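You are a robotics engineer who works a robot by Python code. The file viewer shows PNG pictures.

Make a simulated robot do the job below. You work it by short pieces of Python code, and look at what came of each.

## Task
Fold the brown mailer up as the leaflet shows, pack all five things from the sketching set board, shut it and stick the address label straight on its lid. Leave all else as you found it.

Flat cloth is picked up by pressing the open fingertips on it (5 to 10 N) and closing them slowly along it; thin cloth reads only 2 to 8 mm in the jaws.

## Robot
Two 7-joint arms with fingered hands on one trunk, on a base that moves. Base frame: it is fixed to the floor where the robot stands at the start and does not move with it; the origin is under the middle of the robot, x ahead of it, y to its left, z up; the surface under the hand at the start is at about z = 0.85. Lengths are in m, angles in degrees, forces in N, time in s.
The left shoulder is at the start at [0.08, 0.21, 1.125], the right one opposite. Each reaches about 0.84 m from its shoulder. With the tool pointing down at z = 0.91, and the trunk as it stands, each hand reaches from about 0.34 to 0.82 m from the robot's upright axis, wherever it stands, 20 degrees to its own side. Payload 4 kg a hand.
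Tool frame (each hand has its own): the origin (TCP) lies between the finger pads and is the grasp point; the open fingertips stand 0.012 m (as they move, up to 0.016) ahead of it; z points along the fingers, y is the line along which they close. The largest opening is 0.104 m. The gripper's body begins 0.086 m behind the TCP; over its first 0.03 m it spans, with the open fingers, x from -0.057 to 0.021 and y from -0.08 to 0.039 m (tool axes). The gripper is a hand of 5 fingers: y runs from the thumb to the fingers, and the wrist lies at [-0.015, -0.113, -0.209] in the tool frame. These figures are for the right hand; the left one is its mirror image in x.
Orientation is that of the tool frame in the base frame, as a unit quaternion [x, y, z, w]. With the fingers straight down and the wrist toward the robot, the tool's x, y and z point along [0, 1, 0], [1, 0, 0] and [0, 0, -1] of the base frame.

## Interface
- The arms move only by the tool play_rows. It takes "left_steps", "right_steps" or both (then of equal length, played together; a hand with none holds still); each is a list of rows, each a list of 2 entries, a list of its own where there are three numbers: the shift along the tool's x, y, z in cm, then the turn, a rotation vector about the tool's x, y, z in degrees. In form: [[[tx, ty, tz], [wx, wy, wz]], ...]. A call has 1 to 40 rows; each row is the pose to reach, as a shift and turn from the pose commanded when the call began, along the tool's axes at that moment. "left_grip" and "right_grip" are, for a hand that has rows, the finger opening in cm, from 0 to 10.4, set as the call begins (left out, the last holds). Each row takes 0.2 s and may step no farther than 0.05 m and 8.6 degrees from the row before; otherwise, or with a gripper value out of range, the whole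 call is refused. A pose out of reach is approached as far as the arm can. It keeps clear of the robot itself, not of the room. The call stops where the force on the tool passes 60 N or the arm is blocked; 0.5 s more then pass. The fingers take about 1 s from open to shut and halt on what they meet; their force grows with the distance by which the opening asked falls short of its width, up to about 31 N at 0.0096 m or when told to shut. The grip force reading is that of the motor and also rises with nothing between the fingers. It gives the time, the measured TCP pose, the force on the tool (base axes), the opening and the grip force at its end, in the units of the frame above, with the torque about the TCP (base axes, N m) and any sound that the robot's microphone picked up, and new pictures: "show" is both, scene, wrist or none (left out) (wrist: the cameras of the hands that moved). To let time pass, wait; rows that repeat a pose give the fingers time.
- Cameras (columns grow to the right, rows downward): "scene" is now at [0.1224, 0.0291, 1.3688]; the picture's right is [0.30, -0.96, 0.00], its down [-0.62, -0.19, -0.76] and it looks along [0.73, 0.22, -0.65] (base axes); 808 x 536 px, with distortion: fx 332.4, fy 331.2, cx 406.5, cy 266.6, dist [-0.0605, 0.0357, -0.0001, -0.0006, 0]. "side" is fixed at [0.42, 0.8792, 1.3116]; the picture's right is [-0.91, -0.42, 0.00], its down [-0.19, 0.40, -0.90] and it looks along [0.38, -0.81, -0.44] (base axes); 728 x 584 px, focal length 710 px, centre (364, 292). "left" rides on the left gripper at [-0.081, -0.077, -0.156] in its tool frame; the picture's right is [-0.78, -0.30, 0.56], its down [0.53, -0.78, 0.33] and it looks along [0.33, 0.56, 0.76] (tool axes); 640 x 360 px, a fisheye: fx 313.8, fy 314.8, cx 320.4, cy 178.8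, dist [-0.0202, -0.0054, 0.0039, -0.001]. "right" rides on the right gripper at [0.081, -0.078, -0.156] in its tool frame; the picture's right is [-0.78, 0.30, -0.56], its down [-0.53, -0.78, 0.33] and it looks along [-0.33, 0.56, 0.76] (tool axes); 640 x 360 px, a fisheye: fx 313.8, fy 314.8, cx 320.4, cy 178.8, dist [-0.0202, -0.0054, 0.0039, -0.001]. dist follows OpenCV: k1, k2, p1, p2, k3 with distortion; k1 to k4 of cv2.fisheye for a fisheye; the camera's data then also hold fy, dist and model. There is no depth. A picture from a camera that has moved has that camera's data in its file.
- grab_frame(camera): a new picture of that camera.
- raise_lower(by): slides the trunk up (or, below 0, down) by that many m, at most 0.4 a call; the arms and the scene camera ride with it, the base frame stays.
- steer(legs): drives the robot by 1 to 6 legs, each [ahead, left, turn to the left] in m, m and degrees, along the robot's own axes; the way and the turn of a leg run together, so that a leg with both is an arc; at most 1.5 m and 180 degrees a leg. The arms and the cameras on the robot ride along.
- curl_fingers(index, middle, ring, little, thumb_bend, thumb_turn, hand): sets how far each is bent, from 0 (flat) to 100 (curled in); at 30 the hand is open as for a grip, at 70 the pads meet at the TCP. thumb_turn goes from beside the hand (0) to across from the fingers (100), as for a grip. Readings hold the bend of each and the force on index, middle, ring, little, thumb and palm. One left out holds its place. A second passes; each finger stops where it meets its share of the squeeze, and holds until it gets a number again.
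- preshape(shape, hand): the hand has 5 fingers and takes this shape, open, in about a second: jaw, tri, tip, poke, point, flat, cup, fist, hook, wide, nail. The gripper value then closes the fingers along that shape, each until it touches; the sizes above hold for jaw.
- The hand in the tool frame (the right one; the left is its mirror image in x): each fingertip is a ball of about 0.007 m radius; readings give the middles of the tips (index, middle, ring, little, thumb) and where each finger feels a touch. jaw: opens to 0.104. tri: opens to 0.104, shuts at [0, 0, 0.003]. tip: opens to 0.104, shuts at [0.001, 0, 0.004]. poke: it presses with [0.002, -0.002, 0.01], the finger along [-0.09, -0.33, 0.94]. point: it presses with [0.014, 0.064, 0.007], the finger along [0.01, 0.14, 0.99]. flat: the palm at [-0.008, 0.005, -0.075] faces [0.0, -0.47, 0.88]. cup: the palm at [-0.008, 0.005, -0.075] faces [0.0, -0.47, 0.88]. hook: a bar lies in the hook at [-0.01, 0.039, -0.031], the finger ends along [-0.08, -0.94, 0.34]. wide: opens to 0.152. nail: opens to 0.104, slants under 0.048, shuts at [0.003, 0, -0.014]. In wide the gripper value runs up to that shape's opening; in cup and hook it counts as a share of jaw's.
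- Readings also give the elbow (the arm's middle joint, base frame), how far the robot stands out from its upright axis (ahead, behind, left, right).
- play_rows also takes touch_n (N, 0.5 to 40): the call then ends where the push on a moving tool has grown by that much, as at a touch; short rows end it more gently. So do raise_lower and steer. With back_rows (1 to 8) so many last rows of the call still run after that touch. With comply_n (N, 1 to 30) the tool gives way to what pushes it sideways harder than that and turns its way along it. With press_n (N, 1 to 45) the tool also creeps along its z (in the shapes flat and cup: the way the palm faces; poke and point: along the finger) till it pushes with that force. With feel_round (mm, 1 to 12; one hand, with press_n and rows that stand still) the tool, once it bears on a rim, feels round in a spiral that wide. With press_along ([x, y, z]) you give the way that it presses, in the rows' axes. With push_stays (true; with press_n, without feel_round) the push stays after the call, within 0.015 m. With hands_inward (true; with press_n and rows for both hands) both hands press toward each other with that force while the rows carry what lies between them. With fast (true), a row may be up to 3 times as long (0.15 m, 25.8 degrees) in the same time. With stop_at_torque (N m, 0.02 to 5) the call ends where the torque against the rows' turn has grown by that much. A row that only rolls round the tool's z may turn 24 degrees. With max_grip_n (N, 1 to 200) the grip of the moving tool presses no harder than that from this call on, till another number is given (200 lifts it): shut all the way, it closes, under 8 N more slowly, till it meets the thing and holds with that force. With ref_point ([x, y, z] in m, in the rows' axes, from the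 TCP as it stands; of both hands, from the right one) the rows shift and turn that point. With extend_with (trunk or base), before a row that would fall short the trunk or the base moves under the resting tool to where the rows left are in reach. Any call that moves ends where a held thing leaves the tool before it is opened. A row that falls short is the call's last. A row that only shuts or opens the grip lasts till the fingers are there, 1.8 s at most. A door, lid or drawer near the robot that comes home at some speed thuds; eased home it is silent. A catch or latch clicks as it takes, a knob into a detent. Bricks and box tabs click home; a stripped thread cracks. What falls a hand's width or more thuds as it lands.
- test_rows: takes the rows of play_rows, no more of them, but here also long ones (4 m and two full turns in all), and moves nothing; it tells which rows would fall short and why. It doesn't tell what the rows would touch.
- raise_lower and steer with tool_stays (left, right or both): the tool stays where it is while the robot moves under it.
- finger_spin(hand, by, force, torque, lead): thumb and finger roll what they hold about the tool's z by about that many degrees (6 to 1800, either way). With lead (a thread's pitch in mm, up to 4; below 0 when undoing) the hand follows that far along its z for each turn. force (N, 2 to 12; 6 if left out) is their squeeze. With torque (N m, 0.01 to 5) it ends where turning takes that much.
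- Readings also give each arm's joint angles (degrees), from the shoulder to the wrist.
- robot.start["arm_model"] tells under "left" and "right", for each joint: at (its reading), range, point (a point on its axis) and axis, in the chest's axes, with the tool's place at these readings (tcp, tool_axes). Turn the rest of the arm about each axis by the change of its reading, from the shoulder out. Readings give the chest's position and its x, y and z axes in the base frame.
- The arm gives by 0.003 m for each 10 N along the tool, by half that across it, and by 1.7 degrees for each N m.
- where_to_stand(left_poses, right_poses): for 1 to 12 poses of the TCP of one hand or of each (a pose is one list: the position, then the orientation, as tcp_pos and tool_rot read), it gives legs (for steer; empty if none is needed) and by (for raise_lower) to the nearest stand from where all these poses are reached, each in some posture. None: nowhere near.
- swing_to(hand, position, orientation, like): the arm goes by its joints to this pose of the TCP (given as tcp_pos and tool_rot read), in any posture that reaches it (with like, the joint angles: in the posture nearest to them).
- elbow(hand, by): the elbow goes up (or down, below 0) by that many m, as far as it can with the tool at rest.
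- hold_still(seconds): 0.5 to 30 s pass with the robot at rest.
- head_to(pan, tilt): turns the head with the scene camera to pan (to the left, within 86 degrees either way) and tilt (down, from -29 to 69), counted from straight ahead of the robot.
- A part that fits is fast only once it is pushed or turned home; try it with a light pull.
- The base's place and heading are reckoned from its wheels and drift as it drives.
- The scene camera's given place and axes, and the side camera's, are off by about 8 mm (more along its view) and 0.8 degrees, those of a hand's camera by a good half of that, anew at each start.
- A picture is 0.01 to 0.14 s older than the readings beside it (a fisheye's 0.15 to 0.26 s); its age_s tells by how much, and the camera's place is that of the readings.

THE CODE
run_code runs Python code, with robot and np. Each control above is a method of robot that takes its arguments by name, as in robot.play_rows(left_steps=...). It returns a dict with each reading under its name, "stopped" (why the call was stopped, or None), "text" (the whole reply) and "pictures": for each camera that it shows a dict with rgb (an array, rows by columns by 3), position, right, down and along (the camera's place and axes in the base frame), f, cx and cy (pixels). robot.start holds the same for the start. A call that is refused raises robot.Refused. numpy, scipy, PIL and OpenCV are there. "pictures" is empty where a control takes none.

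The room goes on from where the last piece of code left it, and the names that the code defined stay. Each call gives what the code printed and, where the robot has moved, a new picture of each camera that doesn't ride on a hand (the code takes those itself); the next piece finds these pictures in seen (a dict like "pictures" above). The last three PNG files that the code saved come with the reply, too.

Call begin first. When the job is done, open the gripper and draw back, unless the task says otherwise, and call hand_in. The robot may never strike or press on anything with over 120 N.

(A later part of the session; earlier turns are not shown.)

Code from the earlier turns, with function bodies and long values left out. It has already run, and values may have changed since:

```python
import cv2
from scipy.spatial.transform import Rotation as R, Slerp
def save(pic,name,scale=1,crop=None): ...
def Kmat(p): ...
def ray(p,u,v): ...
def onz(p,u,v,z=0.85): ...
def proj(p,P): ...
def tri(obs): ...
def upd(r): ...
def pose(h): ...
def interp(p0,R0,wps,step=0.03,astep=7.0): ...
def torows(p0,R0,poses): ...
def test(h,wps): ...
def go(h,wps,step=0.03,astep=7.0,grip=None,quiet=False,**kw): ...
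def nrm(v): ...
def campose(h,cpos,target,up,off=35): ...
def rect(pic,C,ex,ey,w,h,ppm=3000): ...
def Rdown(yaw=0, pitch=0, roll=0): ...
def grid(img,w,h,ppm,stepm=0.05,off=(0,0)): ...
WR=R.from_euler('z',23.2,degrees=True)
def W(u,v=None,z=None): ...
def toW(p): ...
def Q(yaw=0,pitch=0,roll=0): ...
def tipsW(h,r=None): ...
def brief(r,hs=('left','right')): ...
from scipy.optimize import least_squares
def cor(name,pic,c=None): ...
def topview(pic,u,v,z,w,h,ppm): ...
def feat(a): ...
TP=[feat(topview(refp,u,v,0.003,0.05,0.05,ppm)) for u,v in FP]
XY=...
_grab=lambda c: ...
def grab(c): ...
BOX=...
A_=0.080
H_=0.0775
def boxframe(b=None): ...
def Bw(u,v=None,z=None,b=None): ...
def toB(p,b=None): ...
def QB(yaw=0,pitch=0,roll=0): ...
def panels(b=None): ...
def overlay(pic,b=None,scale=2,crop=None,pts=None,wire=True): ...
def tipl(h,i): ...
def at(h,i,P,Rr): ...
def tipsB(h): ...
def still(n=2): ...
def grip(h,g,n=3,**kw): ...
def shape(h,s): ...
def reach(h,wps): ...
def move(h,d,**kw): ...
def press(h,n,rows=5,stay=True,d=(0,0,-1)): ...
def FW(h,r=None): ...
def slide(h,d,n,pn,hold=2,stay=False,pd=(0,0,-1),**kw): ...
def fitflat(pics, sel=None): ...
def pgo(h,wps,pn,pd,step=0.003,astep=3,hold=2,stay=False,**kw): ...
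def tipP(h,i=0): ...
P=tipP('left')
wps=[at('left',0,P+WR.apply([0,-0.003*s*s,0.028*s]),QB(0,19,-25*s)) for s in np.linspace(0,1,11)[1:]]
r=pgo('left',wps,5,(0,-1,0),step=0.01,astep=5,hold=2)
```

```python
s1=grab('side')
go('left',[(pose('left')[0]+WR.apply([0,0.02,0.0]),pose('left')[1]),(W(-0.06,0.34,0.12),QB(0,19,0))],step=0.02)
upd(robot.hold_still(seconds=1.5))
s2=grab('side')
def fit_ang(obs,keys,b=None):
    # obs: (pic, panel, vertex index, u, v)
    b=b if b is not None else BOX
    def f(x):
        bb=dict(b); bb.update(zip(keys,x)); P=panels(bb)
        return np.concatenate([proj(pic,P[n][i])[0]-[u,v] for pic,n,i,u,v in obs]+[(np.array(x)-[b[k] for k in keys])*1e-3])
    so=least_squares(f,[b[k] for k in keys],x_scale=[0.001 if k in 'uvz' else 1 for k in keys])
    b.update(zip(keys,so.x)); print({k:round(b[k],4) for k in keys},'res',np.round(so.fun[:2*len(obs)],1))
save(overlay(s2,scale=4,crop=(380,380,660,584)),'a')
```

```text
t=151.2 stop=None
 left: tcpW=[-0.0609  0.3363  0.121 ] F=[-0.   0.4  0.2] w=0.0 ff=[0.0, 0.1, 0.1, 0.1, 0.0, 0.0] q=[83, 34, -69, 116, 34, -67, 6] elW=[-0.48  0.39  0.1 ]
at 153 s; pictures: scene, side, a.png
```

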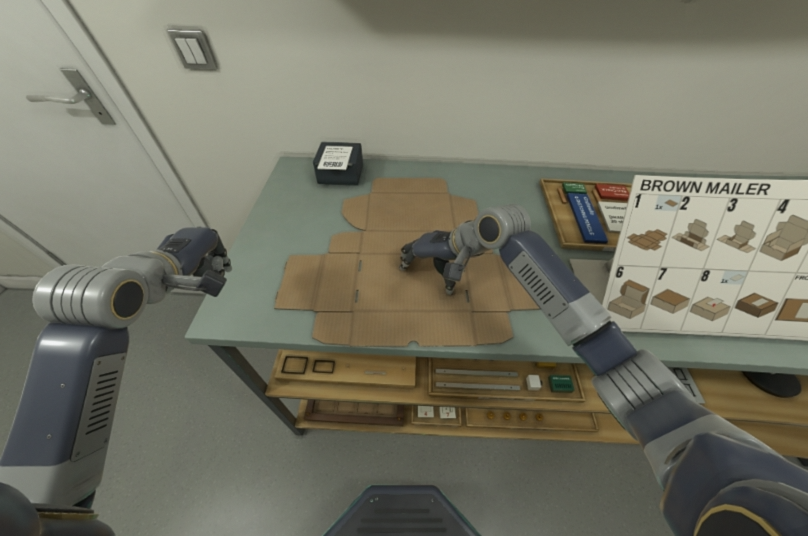

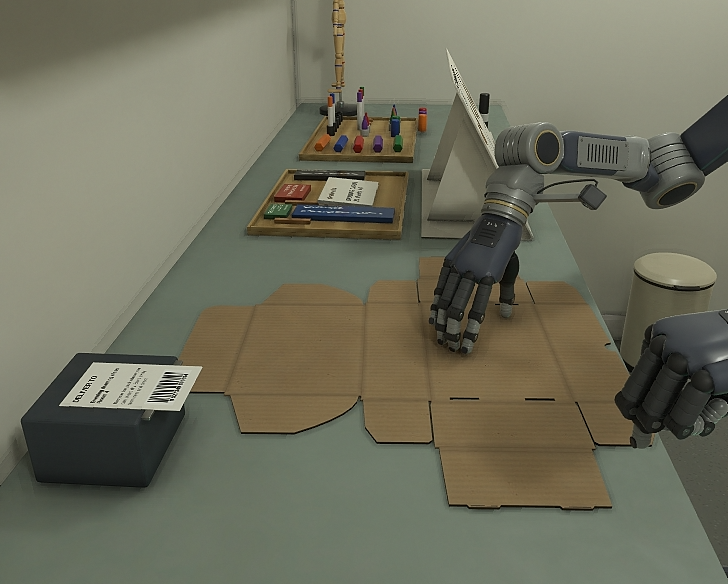

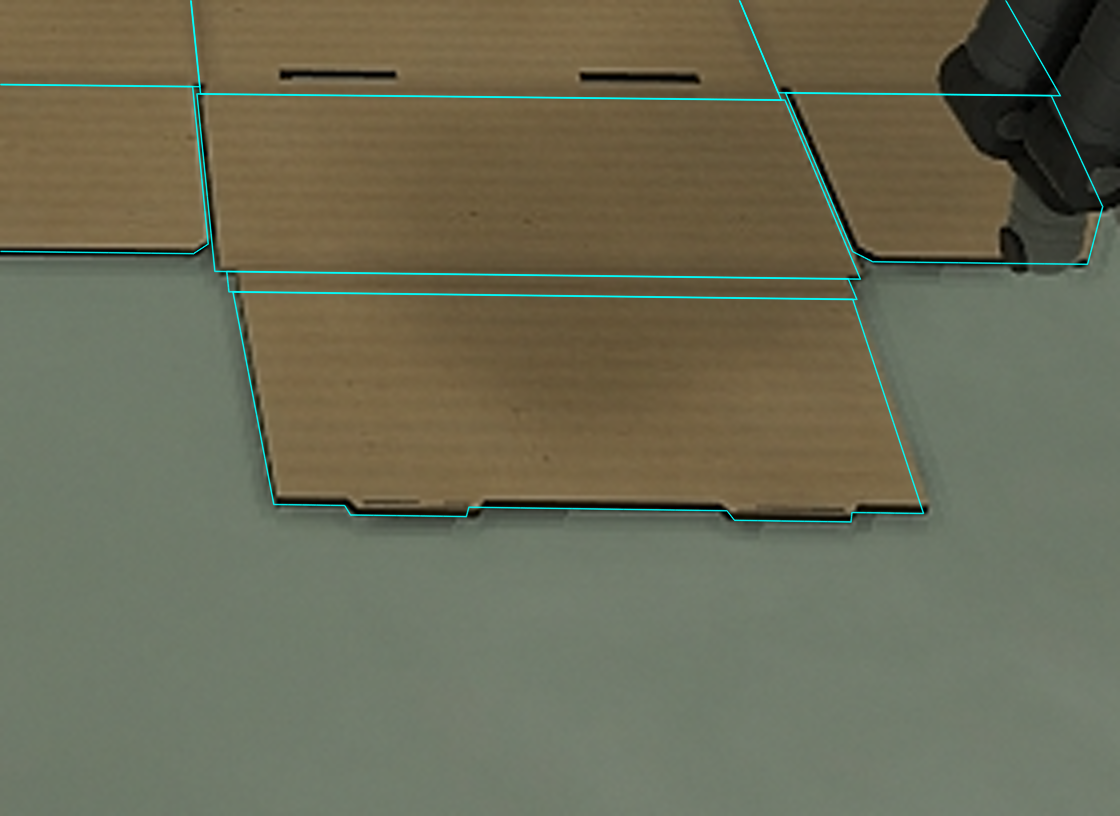

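```python
r=press('right',8,stay=False)
r=slide('right',[-0.028,0,0],10,8,hold=2); brief(r,('right',))
move('right',[0,0,0.03])
BOX['u']-=0.026
fitflat([grab('side'),grab('scene')])
grip('right',10.4)
q=QB(80,-2)
wp=[(Bw(0.028,-0.04,0.035),q)]
if reach('right',wp): go('right',wp)
shape('left','point')
def RV(a): return R.from_rotvec(WR.apply([0,np.radians(a),0]))
def RU(a): return R.from_rotvec(WR.apply([np.radians(a),0,0]))
for yaw,pit,al in ((-45,25,0),(-60,20,15),(-30,30,0),(-45,20,15)):
    q=RV(-al)*QB(yaw,pit)
    wp=[at('left',0,Bw(-0.165,0.07,-0.012),q)]
    print(yaw,pit,al,reach('left',wp), 'wrist',toW(wp[0][0]+q.apply([0.015,-0.113,-0.209])),'finger',WR.inv().apply(q.apply([0,0.14,0.99])))
sc=grab('scene'); print('table edge',toB(onz(sc,187,338)),toB(onz(sc,600,360)))
save(overlay(sc,scale=4,crop=(240,160,600,380)),'a')
```

```text
t=159.1 stop=None
 right: tcpW=[-0.0261 -0.0331  0.0127] F=[1.6 0.5 6.5] w=0.0927 ff=[0.0, 1.6, 0.1, 0.0, 4.9, 0.0] q=[29, 43, -59, 82, 52, -69, -24] elW=[-0.32 -0.3   0.13]
t=160.0 stop=None
 right: tcpW=[-0.0277 -0.0341  0.0389] F=[ 0.  -0.2  0.9] w=0.1029 ff=[0.2, 0.0, 0.0, 0.1, 0.0, 0.1] q=[29, 45, -58, 85, 53, -72, -21] elW=[-0.31 -0.3   0.13]
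fit 1 pts [-0.0384  0.005  -0.5174] med mm 1.8327863835973512e-07
t=162.1 stop=None
 right: tcpW=[-0.0099 -0.0346  0.0392] F=[-0.1  0.  -0.4] w=0.1036 ff=[0.0, 0.0, 0.1, 0.1, 0.0, 0.0] q=[21, 55, -55, 67, 70, -79, -50] elW=[-0.27 -0.29  0.18]
-45 25 0 True wrist [-0.356   0.274   0.1034] finger [ 0.3821 -0.389  -0.8381]
-60 20 15 True wrist [-0.3262  0.2975  0.0963] finger [ 0.4519 -0.4093 -0.7925]
-30 30 0 True wrist [-0.4097  0.2322  0.0814] finger [ 0.5309 -0.3129 -0.7874]
-45 20 15 True wrist [-0.3784  0.2663  0.0823] finger [ 0.5466 -0.3354 -0.7671]
table edge [-0.1029  0.4293 -0.0015] [-0.1467 -0.3605 -0.0015]
at 164 s; pictures: scene, side, a.png
```

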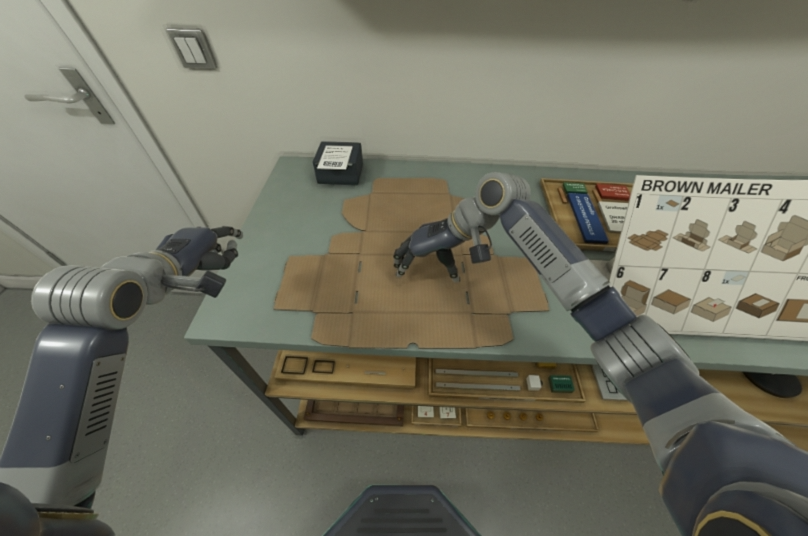

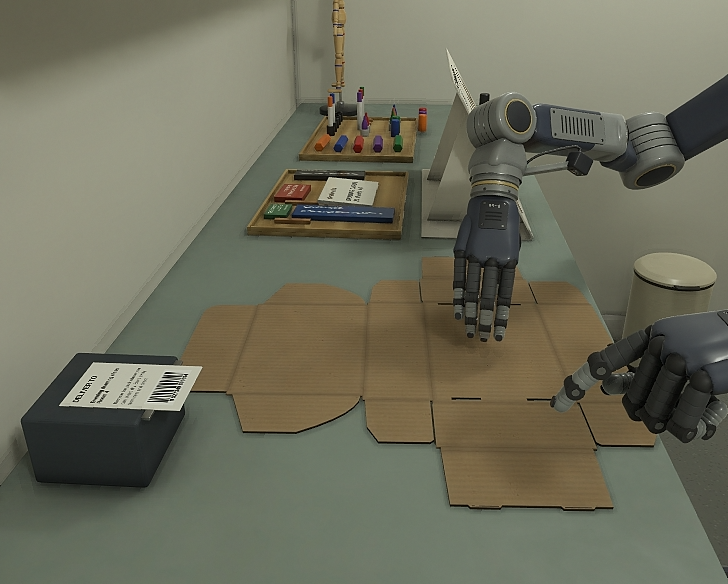

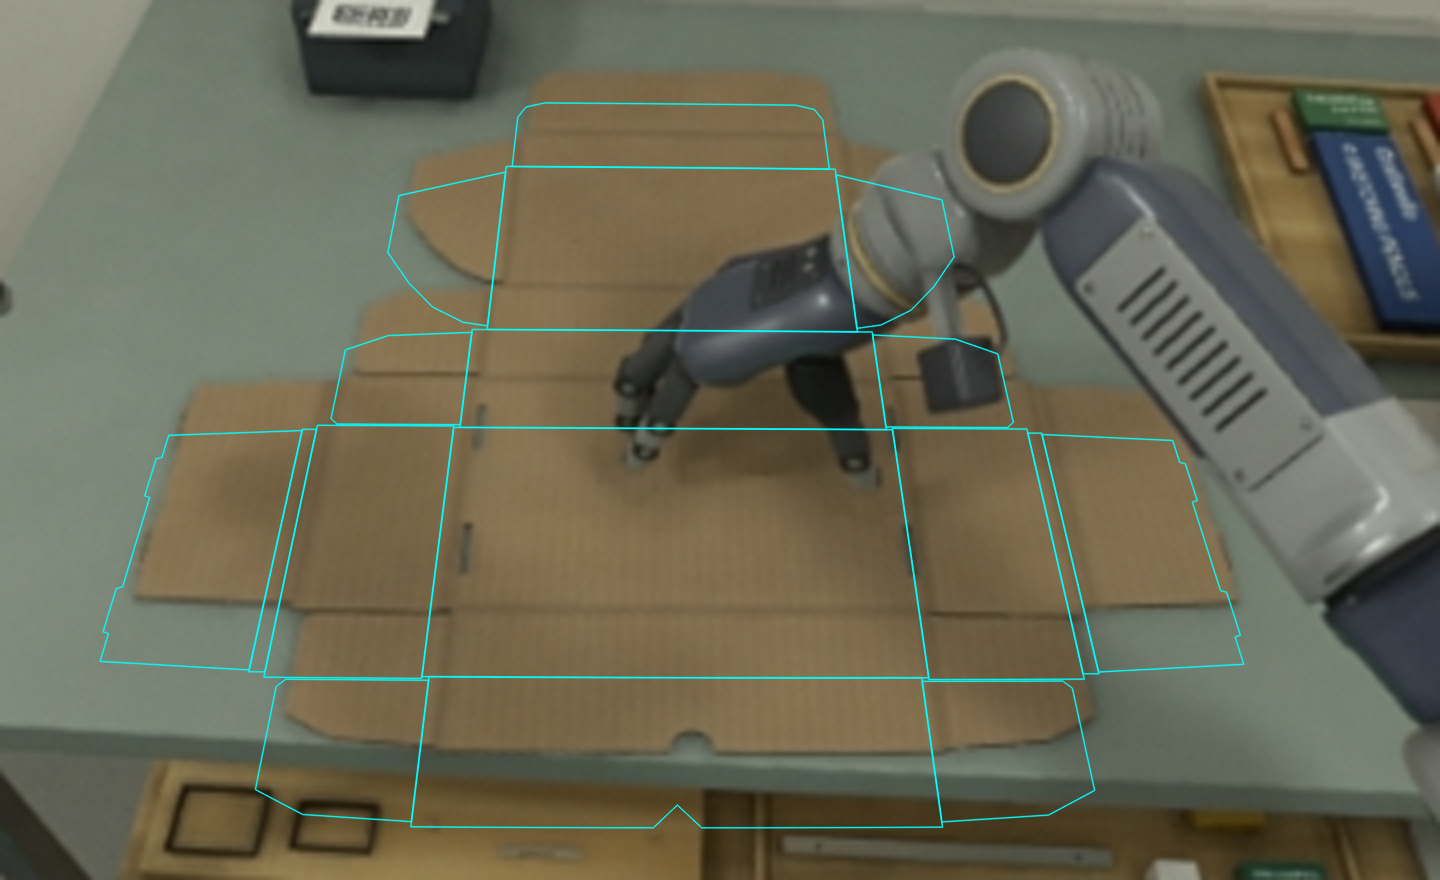

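```python
BOX.update(u=-0.002,v=-0.003,yaw=-0.45)
fitflat([grab('side'),grab('scene')])
r=shape('right','wide'); r=grip('right',15.2); print(r['right_bend'],r['right_fingertips'])
q=QB(80,0)
go('right',[(Bw(0.02,-0.02,0.025),q)])
print(tipsB('right'))
```

```text
fit 46 pts [-0.0015 -0.0029 -0.8164] med mm 0.26529391199880265
[14.0, 16.0, 13.0, 0.0, 0.0, 100.0] [[0.0058, 0.082, -0.0155], [-0.0105, 0.083, -0.0134], [-0.0281, 0.0841, -0.0173], [-0.0459, 0.0772, -0.038], [0.0004, -0.083, -0.0149]]
t=166.3 stop=None
 right: tcpW=[ 0.0184 -0.0226  0.0274] F=[-0.4 -0.  -0.2] w=0.1518 ff=[0.0, 0.0, 0.0, 0.1, 0.0, 0.0] q=[16, 58, -52, 56, 73, -76, -56] elW=[-0.25 -0.28  0.19]
[[ 0.0284  0.0625  0.0413]
 [ 0.0446  0.0607  0.0391]
 [ 0.0622  0.0588  0.043 ]
 [ 0.0786  0.049   0.0636]
 [ 0.0058 -0.1011  0.0409]]
at 166 s; pictures: scene, side
```

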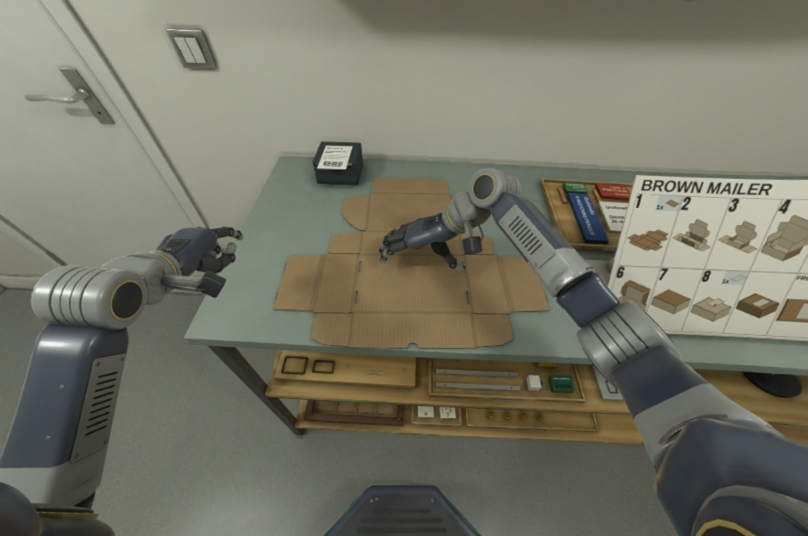

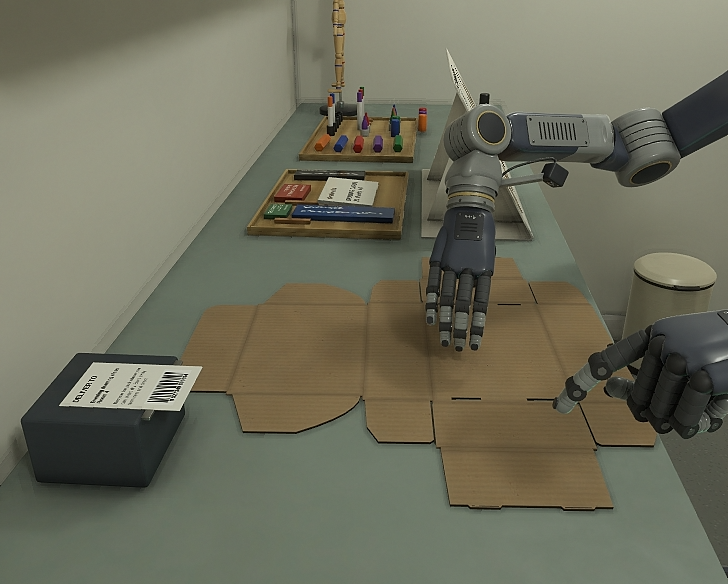

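```python
def holddown(h,n=14,dz=0.03):
    r=move(h,[0,0,-dz],step=0.004,touch_n=2,quiet=True)
    r=press(h,n,rows=5); print('hold',h,FW(h),r[h+'_finger forces'],r.get(h+'_touch')); print(tipsB(h)); return r
go('right',[(Bw(0.022,-0.02,0.005),QB(80,0.3))])
holddown('right',10)
r=slide('right',[-0.026,0,0],10,10,hold=2,stay=True); brief(r,('right',)); print(tipsB('right'))
BOX['u']-=0.014
fitflat([grab('side'),grab('scene')])
sc=grab('scene'); save(overlay(sc,scale=4,crop=(240,160,600,380)),'a')
```

```text
t=166.9 stop=None
 right: tcpW=[ 0.0208 -0.0254  0.0055] F=[-0.4 -0.  -0.1] w=0.1518 ff=[0.0, 0.0, 0.1, 0.0, 0.1, 0.1] q=[16, 56, -54, 54, 74, -73, -58] elW=[-0.25 -0.27  0.18]
hold right [-0.58 -1.11  8.51] [0.0, 5.0, 0.1, 0.0, 3.9, 0.0] [None, [-0.0094, 0.0881, -0.0068], None, None, [-0.0001, -0.0831, -0.0097]]
[[ 0.0321  0.0603  0.0083]
 [ 0.0491  0.0595  0.0072]
 [ 0.0658  0.0563  0.0104]
 [ 0.0832  0.0464  0.031 ]
 [ 0.0086 -0.1032  0.0067]]
t=172.4 stop=None
 right: tcpW=[-0.0034 -0.0245 -0.0046] F=[ 3.2 -0.4 11.3] w=0.1519 ff=[0.0, 6.7, 0.0, 0.0, 4.4, 0.0] q=[20, 51, -55, 61, 70, -72, -56] elW=[-0.28 -0.28  0.16]
[[ 0.0074  0.0598  0.0108]
 [ 0.0239  0.0575  0.009 ]
 [ 0.0411  0.0557  0.0128]
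 [ 0.0584  0.0457  0.0334]
 [-0.0182 -0.1034  0.0089]]
fit 43 pts [-0.0047 -0.0028 -1.2002] med mm 0.3200409198857723
at 172 s; pictures: scene, side, a.png
```

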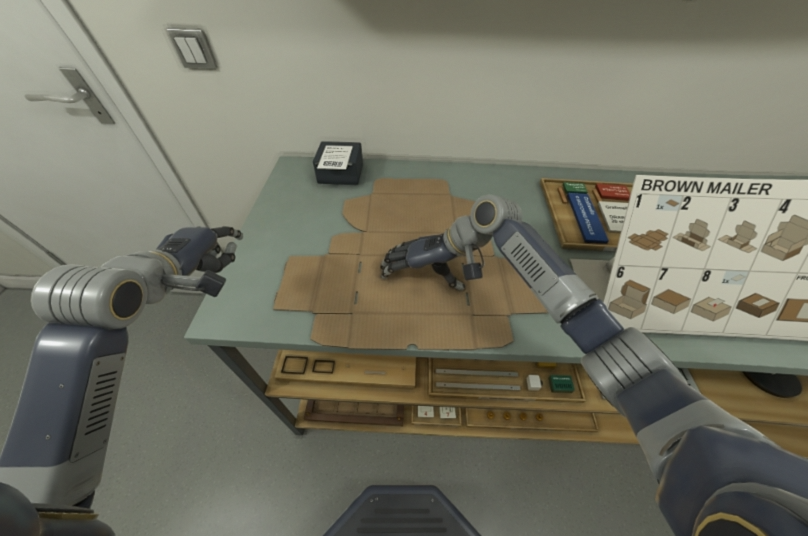

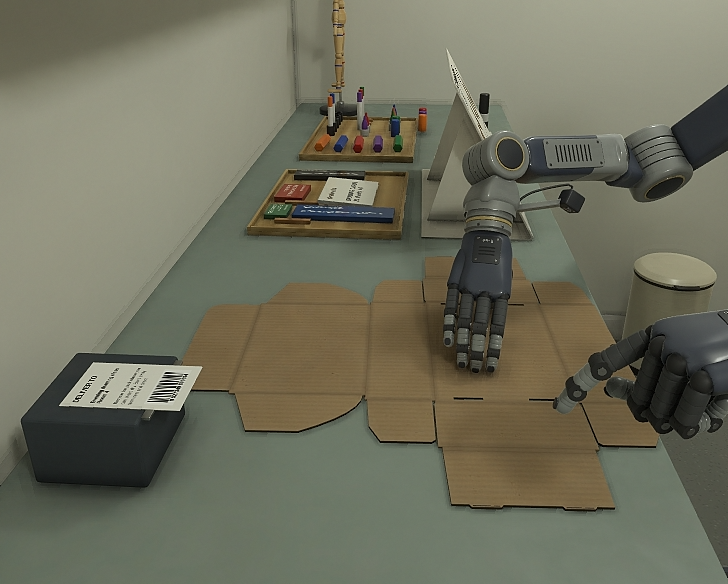

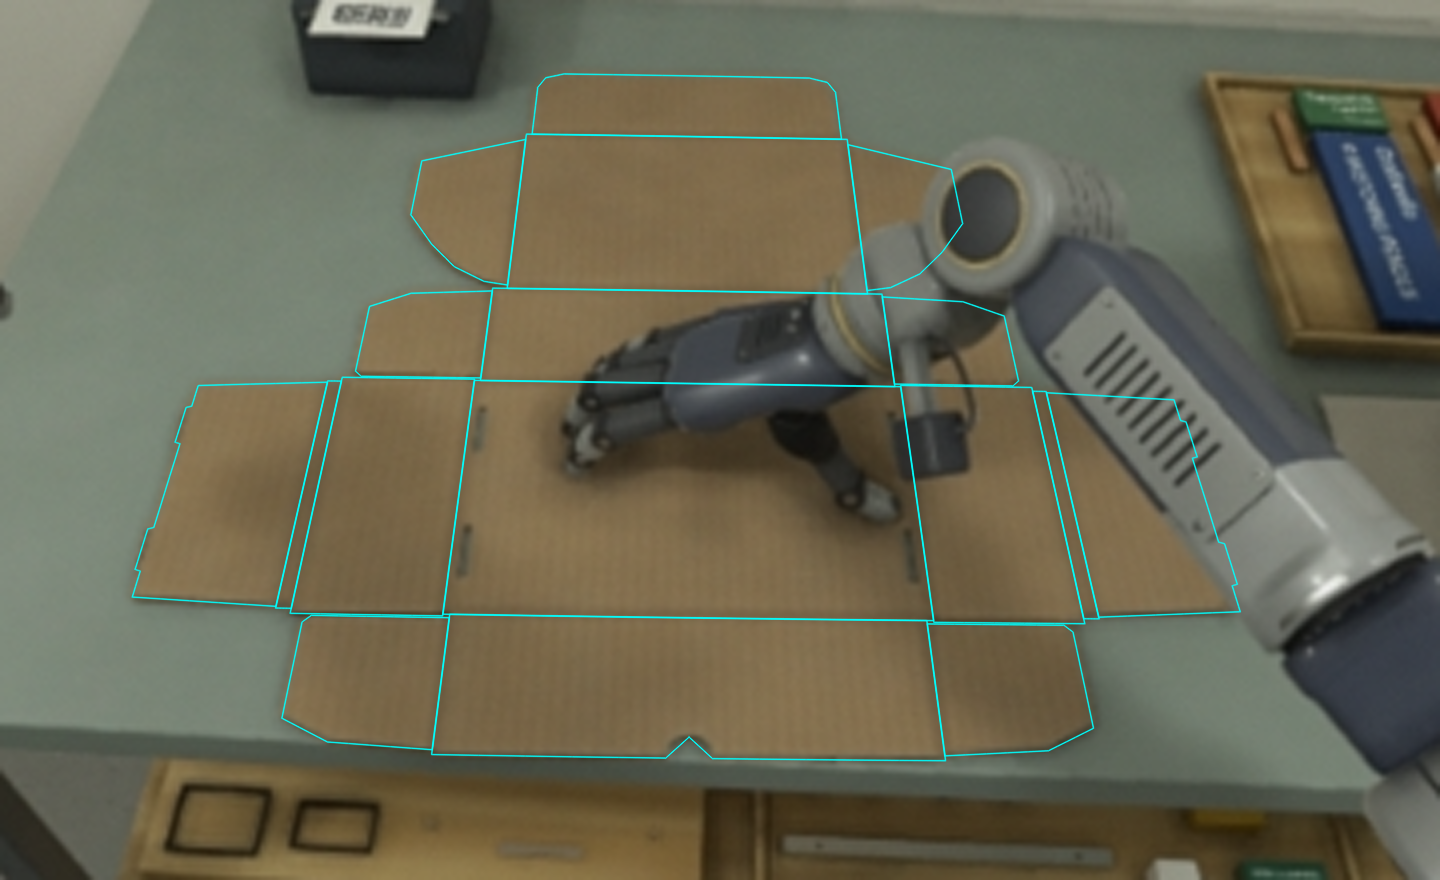

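```python
move('right',[0,0,0.02],quiet=True)
q=QB(70,9)
go('right',[at('right',4,Bw(-0.03,0.0,0.02),q)])
holddown('right',6)
r=slide('right',[-0.028,0,0],8,6,hold=1); brief(r,('right',)); print(tipsB('right')[4])
move('right',[0,0,0.02],quiet=True)
BOX['u']-=0.014
fitflat([grab('side'),grab('scene')])
sc=grab('scene'); save(overlay(sc,scale=4,crop=(240,160,600,380)),'a')
```

```text
t=174.5 stop=None
 right: tcpW=[-0.0035  0.077   0.0187] F=[-0.3  0.6  0.3] w=0.1519 ff=[0.0, 0.0, 0.1, 0.1, 0.0, 0.1] q=[11, 49, -54, 66, 64, -60, -38] elW=[-0.28 -0.25  0.15]
hold right [-0.62 -0.23  3.57] [0.0, 0.0, 0.0, 0.1, 4.8, 0.0] [None, None, None, None, [0.0005, -0.085, -0.01]]
[[ 0.0224  0.156   0.0333]
 [ 0.0393  0.1513  0.031 ]
 [ 0.0549  0.1462  0.0356]
 [ 0.0695  0.131   0.0551]
 [-0.0285 -0.0008  0.0094]]
t=179.3 stop=None
 right: tcpW=[-0.0296  0.0763  0.0046] F=[ 2.2 -0.6  6.1] w=0.1519 ff=[0.0, 0.0, 0.1, 0.0, 7.2, 0.1] q=[13, 44, -55, 72, 60, -60, -36] elW=[-0.29 -0.26  0.13]
[-0.0556 -0.0016  0.0068]
fit 38 pts [-0.0143 -0.0028 -1.287 ] med mm 0.2619429183532279
at 180 s; pictures: scene, side, a.png
```

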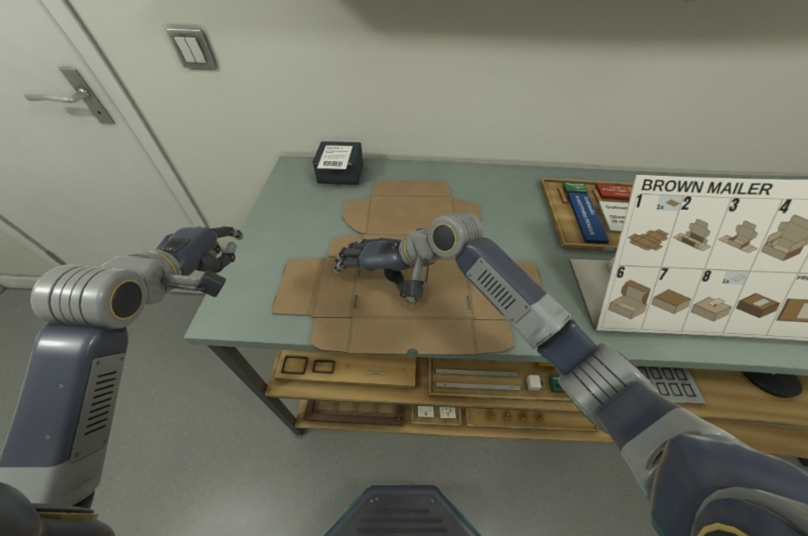

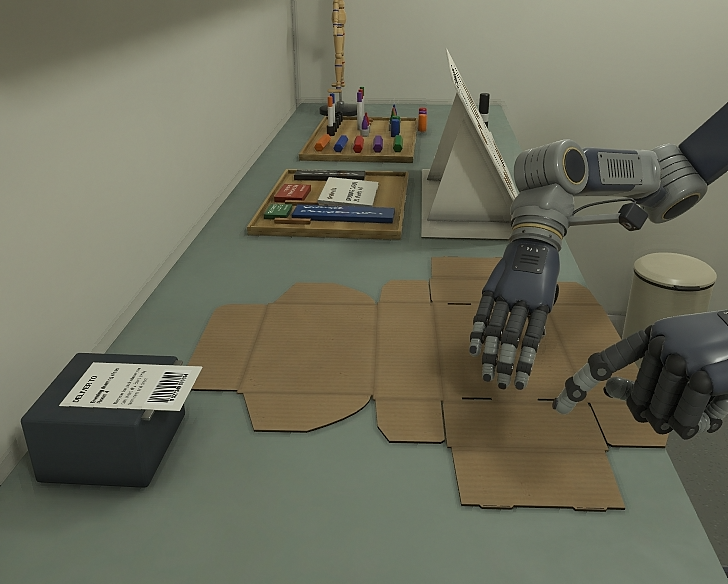

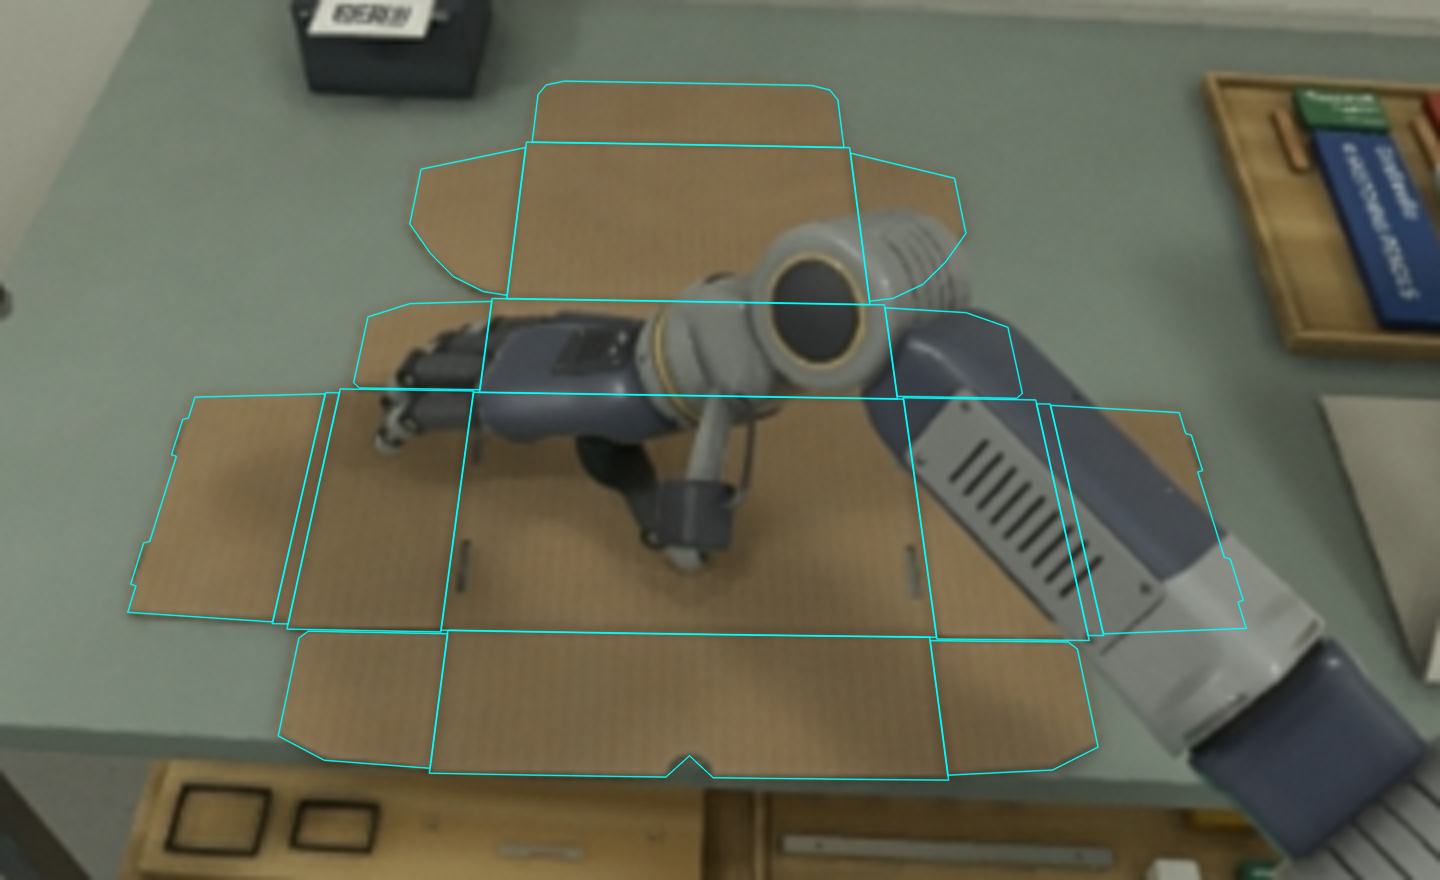

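```python
q=QB(70,9)
go('right',[at('right',4,Bw(-0.03,0.0,0.02),q)],quiet=True)
holddown('right',14)
r=slide('right',[-0.02,0,0],10,14,hold=0); brief(r,('right',)); print(tipsB('right')[4],r['right_touch'],r['right_fingertips'][4])
move('right',[0,0,0.025],quiet=True)
BOX['u']-=0.01
fitflat([grab('side'),grab('scene')])
sc=grab('scene'); print('table edge W',toW(onz(sc,187,338)),toW(onz(sc,575,358)))
```

```text
hold right [-0.04  1.27  9.12] [0.0, 0.1, 0.1, 0.1, 12.8, 0.0] [None, None, None, None, [0.0004, -0.0851, -0.011]]
[[ 0.0216  0.1546  0.0274]
 [ 0.0384  0.1496  0.025 ]
 [ 0.054   0.1445  0.0296]
 [ 0.0676  0.1297  0.0501]
 [-0.0303 -0.002   0.0067]]
t=185.9 stop=None
 right: tcpW=[-0.0292  0.0741  0.0029] F=[ 6.4 -0.7 13.1] w=0.1519 ff=[0.1, 0.1, 0.0, 0.0, 13.3, 0.0] q=[13, 44, -54, 72, 59, -61, -35] elW=[-0.29 -0.25  0.13]
[-0.0458 -0.0042  0.0058] [None, None, None, None, [0.0011, -0.0849, -0.0114]] [0.0001, -0.0846, -0.0153]
fit 36 pts [-0.0264 -0.0021 -1.492 ] med mm 0.3863390736963679
table edge W [-0.1381  0.4348  0.    ] [-0.184  -0.3067  0.    ]
at 187 s; pictures: scene, side
```

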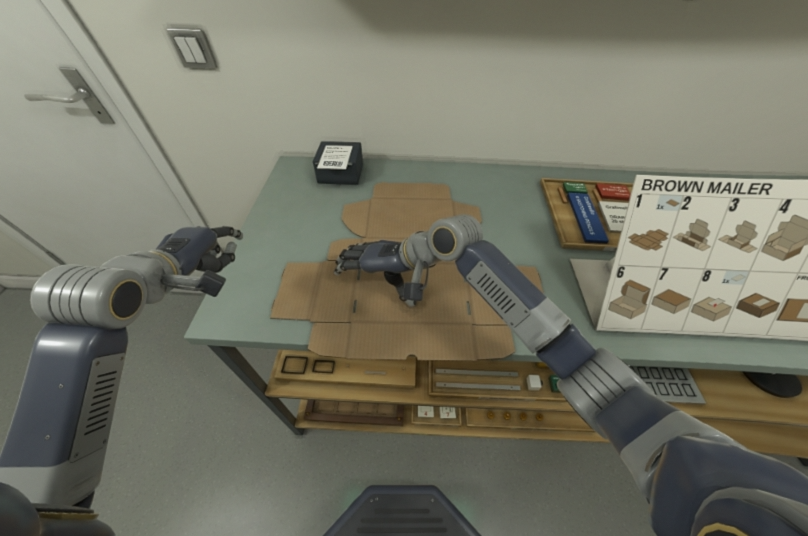

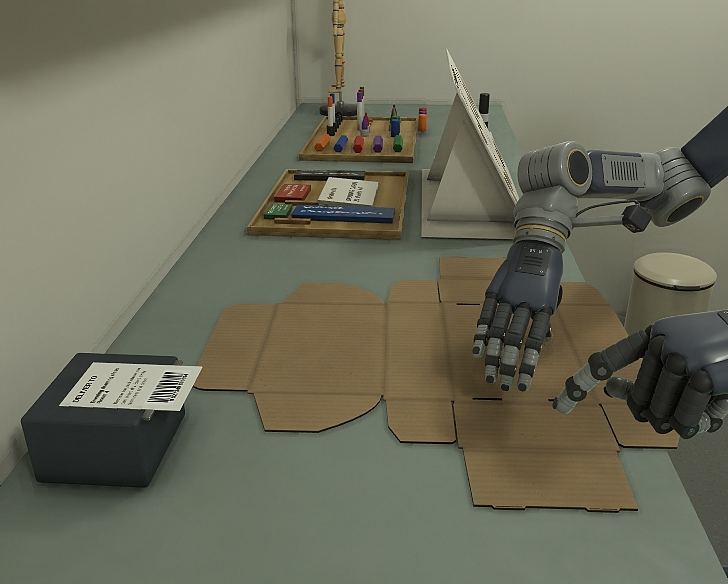

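```python
go('right',[(Bw(0.036,-0.025,0.025),QB(85,0.3)),(Bw(0.036,-0.025,0.005),QB(85,0.3))],quiet=True)
holddown('right',16)
qf=RV(-15)*QB(-50,20)
def Cfront(th,v=0.085,L=H_):
    t=np.radians(th); e=np.array([-np.cos(t),0,np.sin(t)]); n=np.array([-np.sin(t),0,-np.cos(t)])
    E=np.array([-A_,v,0])+L*e
    return Bw(E+0.0015*n+(np.array([0,0,-0.013]) if th<55 else -0.0106*e+0.0075*n))
C0=Cfront(0)
wp=[at('left',0,C0+WR.apply([-0.035,0.03,0.08]),qf),at('left',0,C0+WR.apply([-0.03,0,-0.008]),qf),at('left',0,C0+WR.apply([0,0,-0.008]),qf)]
if reach('left',wp):
    go('left',wp[:2]); go('left',wp[2:],step=0.008); print(tipsB('left')[0])
    for a,b in ((0,15),(15,30),(30,45)):
        r=go('left',[at('left',0,Cfront(t),qf) for t in np.linspace(a,b,4)],step=0.008,quiet=True)
        r=upd(robot.play_rows(left_steps=still(3))); print(b,tipsB('left')[0],FW('left'),r['left_finger forces'],r['stopped'])
BOX['front']=45
save(overlay(grab('side'),scale=3,crop=(400,220,728,520)),'a')
```

```text
hold right [-1.   -1.67 12.37] [0.0, 8.2, 0.1, 0.0, 7.4, 0.0] [None, [-0.0083, 0.0883, -0.0069], None, None, [-0.0002, -0.0843, -0.0105]]
[[ 0.0397  0.0569  0.0093]
 [ 0.0554  0.0574  0.0075]
 [ 0.0737  0.0558  0.0115]
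 [ 0.0907  0.0476  0.0331]
 [ 0.0305 -0.1085  0.0065]]
t=195.1 stop=None
 left: tcpW=[-0.231   0.1449 -0.0463] F=[ 0.2 -0.5  0.5] w=0.0961 ff=[0.0, 0.0, 0.0, 0.0, 0.1, 0.0] q=[70, -34, -19, 112, 55, -92, -116] elW=[-0.55  0.06  0.12]
t=196.4 stop=None
 left: tcpW=[-0.2006  0.1402 -0.0493] F=[-0.  -0.1  0.2] w=0.0961 ff=[0.1, 0.0, 0.1, 0.0, 0.1, 0.1] q=[71, -31, -26, 108, 54, -87, -112] elW=[-0.54  0.07  0.11]
[-0.1574  0.0838 -0.0232]
15 [-0.1584  0.0848  0.0035] [-3.39  0.95 -2.25] [4.8, 0.0, 0.1, 0.1, 0.0, 0.0] None
30 [-0.1468  0.0851  0.0261] [-4.72  1.33 -2.34] [5.1, 0.1, 0.0, 0.0, 0.1, 0.0] None
45 [-0.1361  0.0844  0.0411] [-3.48  0.9  -1.95] [3.8, 0.1, 0.1, 0.0, 0.0, 0.0] None
at 203 s; pictures: scene, side, a.png
```

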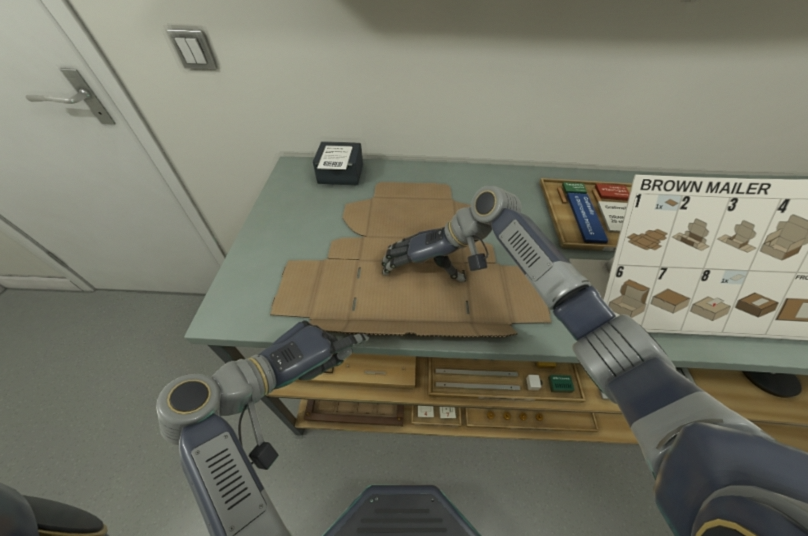

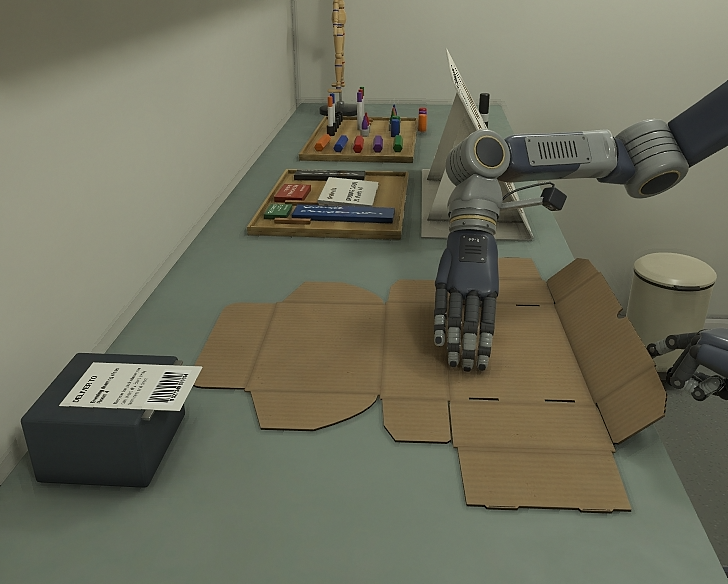

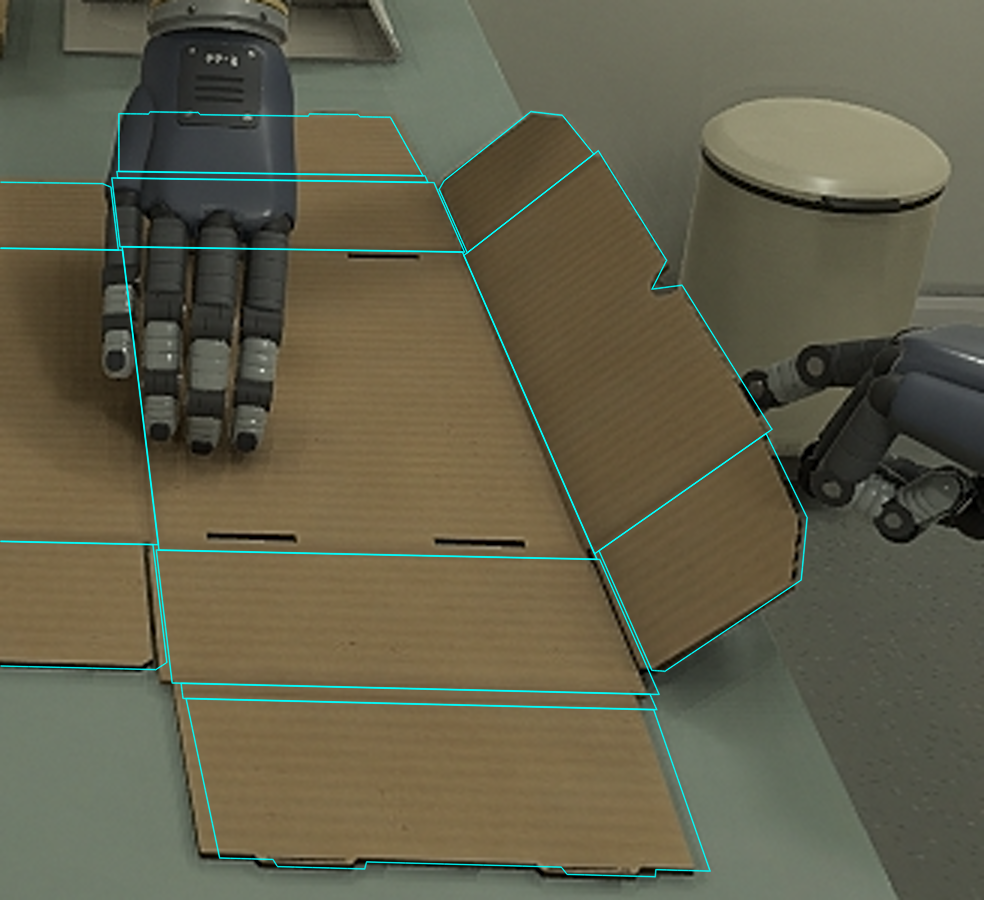

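```python
FLATSEL=[0,1,2,3,4,5,6,7,8,9,12,13,14,15,16,17,18,19,20,24,25]
fitflat([grab('side'),grab('scene')],FLATSEL)
for a,b in ((45,70),(70,92)):
    r=go('left',[at('left',0,Cfront(t),qf) for t in np.linspace(a,b,5)[1:]],step=0.008,quiet=True)
    r=upd(robot.play_rows(left_steps=still(3))); print(b,tipsB('left')[0],FW('left'),r['left_finger forces'],r['stopped'])
BOX['front']=92
s1=grab('side'); a1=overlay(s1,scale=2.5,crop=(440,200,728,500))
r=go('left',[at('left',0,Cfront(92)+WR.apply([-0.06,0.0,0.0]),qf)],step=0.01)
upd(robot.hold_still(seconds=2))
BOX['front']=65
s2=grab('side'); a2=overlay(s2,scale=2.5,crop=(440,200,728,500))
save(np.hstack([a1,a2]),'a')
```

```text
fit 34 pts [-0.0238 -0.0014 -2.2649] med mm 0.3469251843566806
70 [-0.1097  0.0831  0.0588] [-4.02 -2.   -1.15] [4.0, 0.0, 0.0, 0.1, 0.0, 0.0] None
92 [-0.0824  0.0883  0.0674] [-2.74  0.58 -1.16] [3.3, 0.1, 0.0, 0.1, 0.0, 0.0] None
t=209.7 stop=None
 left: tcpW=[-0.1893  0.1409  0.0416] F=[-0.9  1.2 -0.1] w=0.0958 ff=[0.1, 0.0, 0.0, 0.0, 0.0, 0.0] q=[72, -28, -35, 124, 51, -92, -92] elW=[-0.54  0.09  0.1 ]
at 212 s; pictures: scene, side, a.png
```

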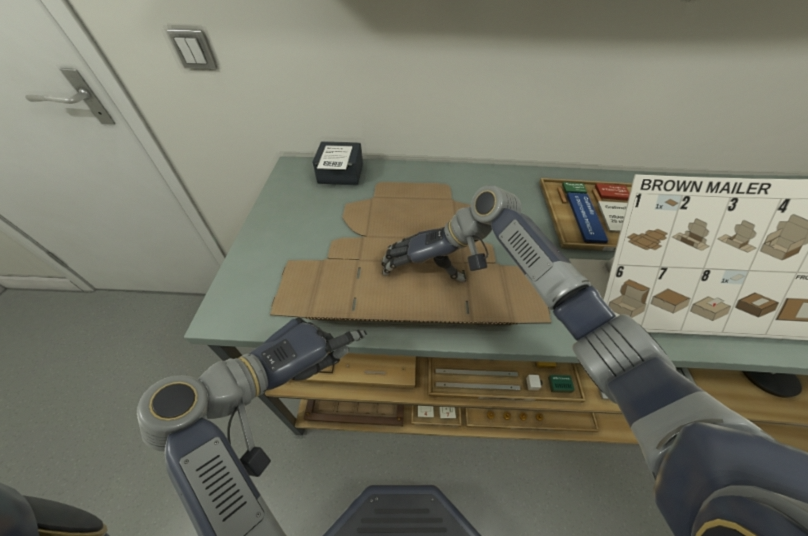

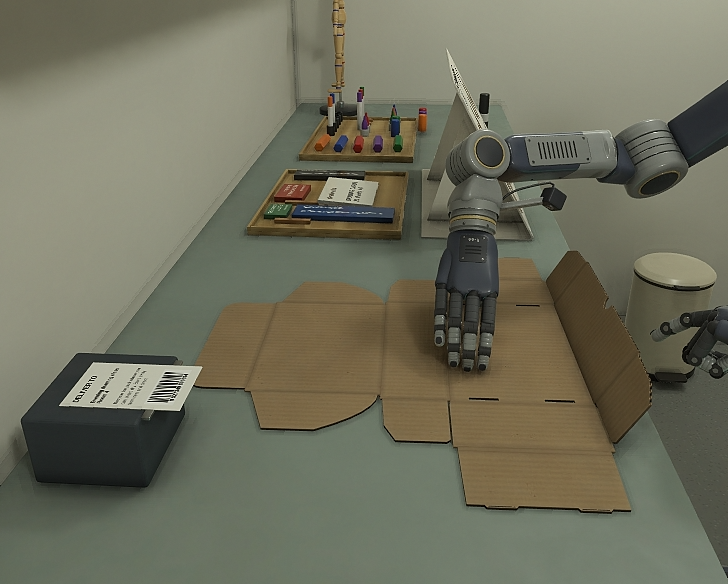

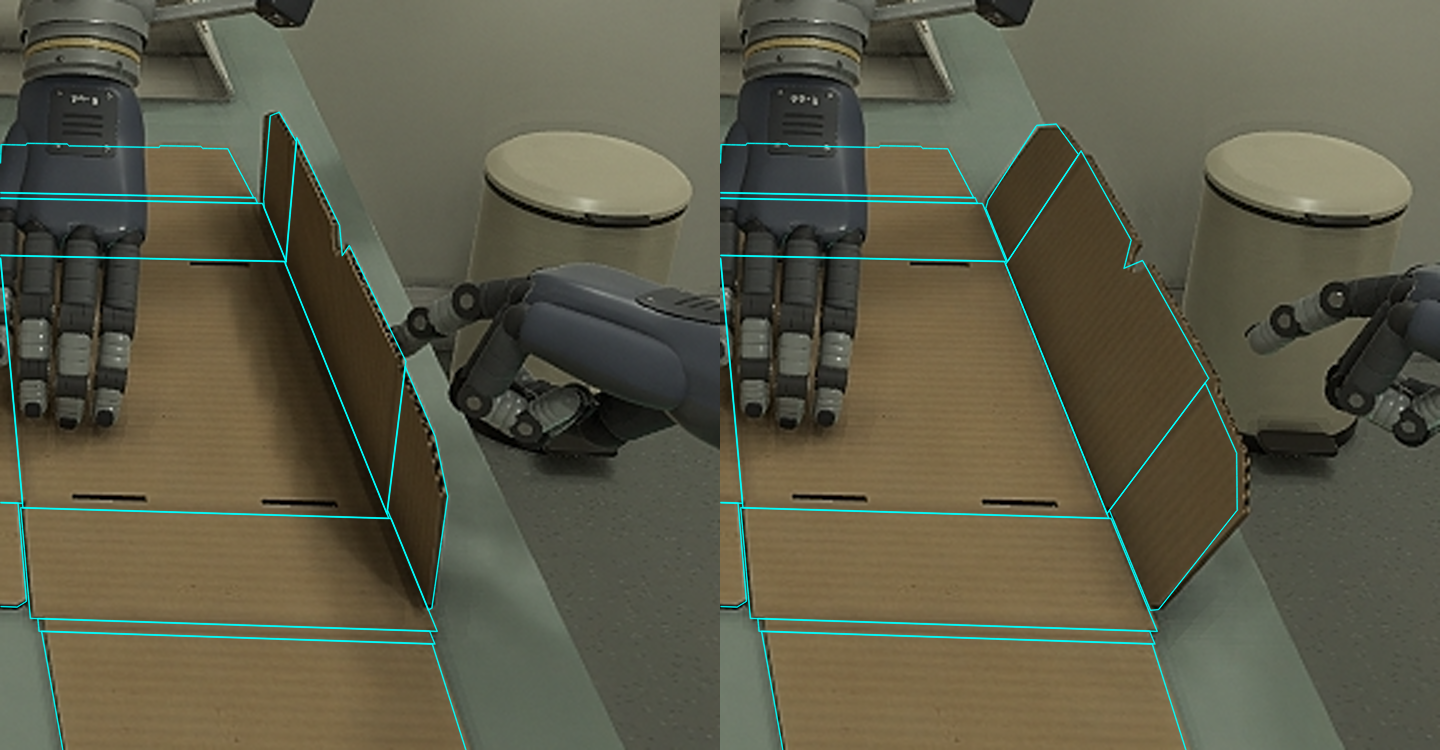

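```python
def frontfold(a,b):
    go('left',[at('left',0,Cfront(t),qf) for t in np.linspace(a,b,int((b-a)/6)+2)],step=0.01,quiet=True)
    r=upd(robot.play_rows(left_steps=still(4))); print(b,tipsB('left')[0],FW('left'),r['left_finger forces'],r['stopped'])
frontfold(56,126)
BOX['front']=126
s1=grab('side'); a1=overlay(s1,scale=2.5,crop=(440,200,728,500))
go('left',[at('left',0,Cfront(t),qf) for t in (115,104,93,82,70)],step=0.01)
upd(robot.hold_still(seconds=2))
BOX['front']=88
s2=grab('side'); a2=overlay(s2,scale=2.5,crop=(440,200,728,500))
save(np.hstack([a1,a2]),'a')
```

```text
126 [-0.0488  0.0806  0.0603] [-3.38  0.33  0.92] [3.3, 0.1, 0.0, 0.1, 0.1, 0.1] None
t=218.5 stop=None
 left: tcpW=[-0.1527  0.1446  0.0336] F=[ 0.1  0.4 -0.2] w=0.096 ff=[0.0, 0.0, 0.1, 0.0, 0.1, 0.0] q=[76, -20, -45, 117, 51, -86, -88] elW=[-0.52  0.13  0.08]
at 220 s; pictures: scene, side, a.png
```

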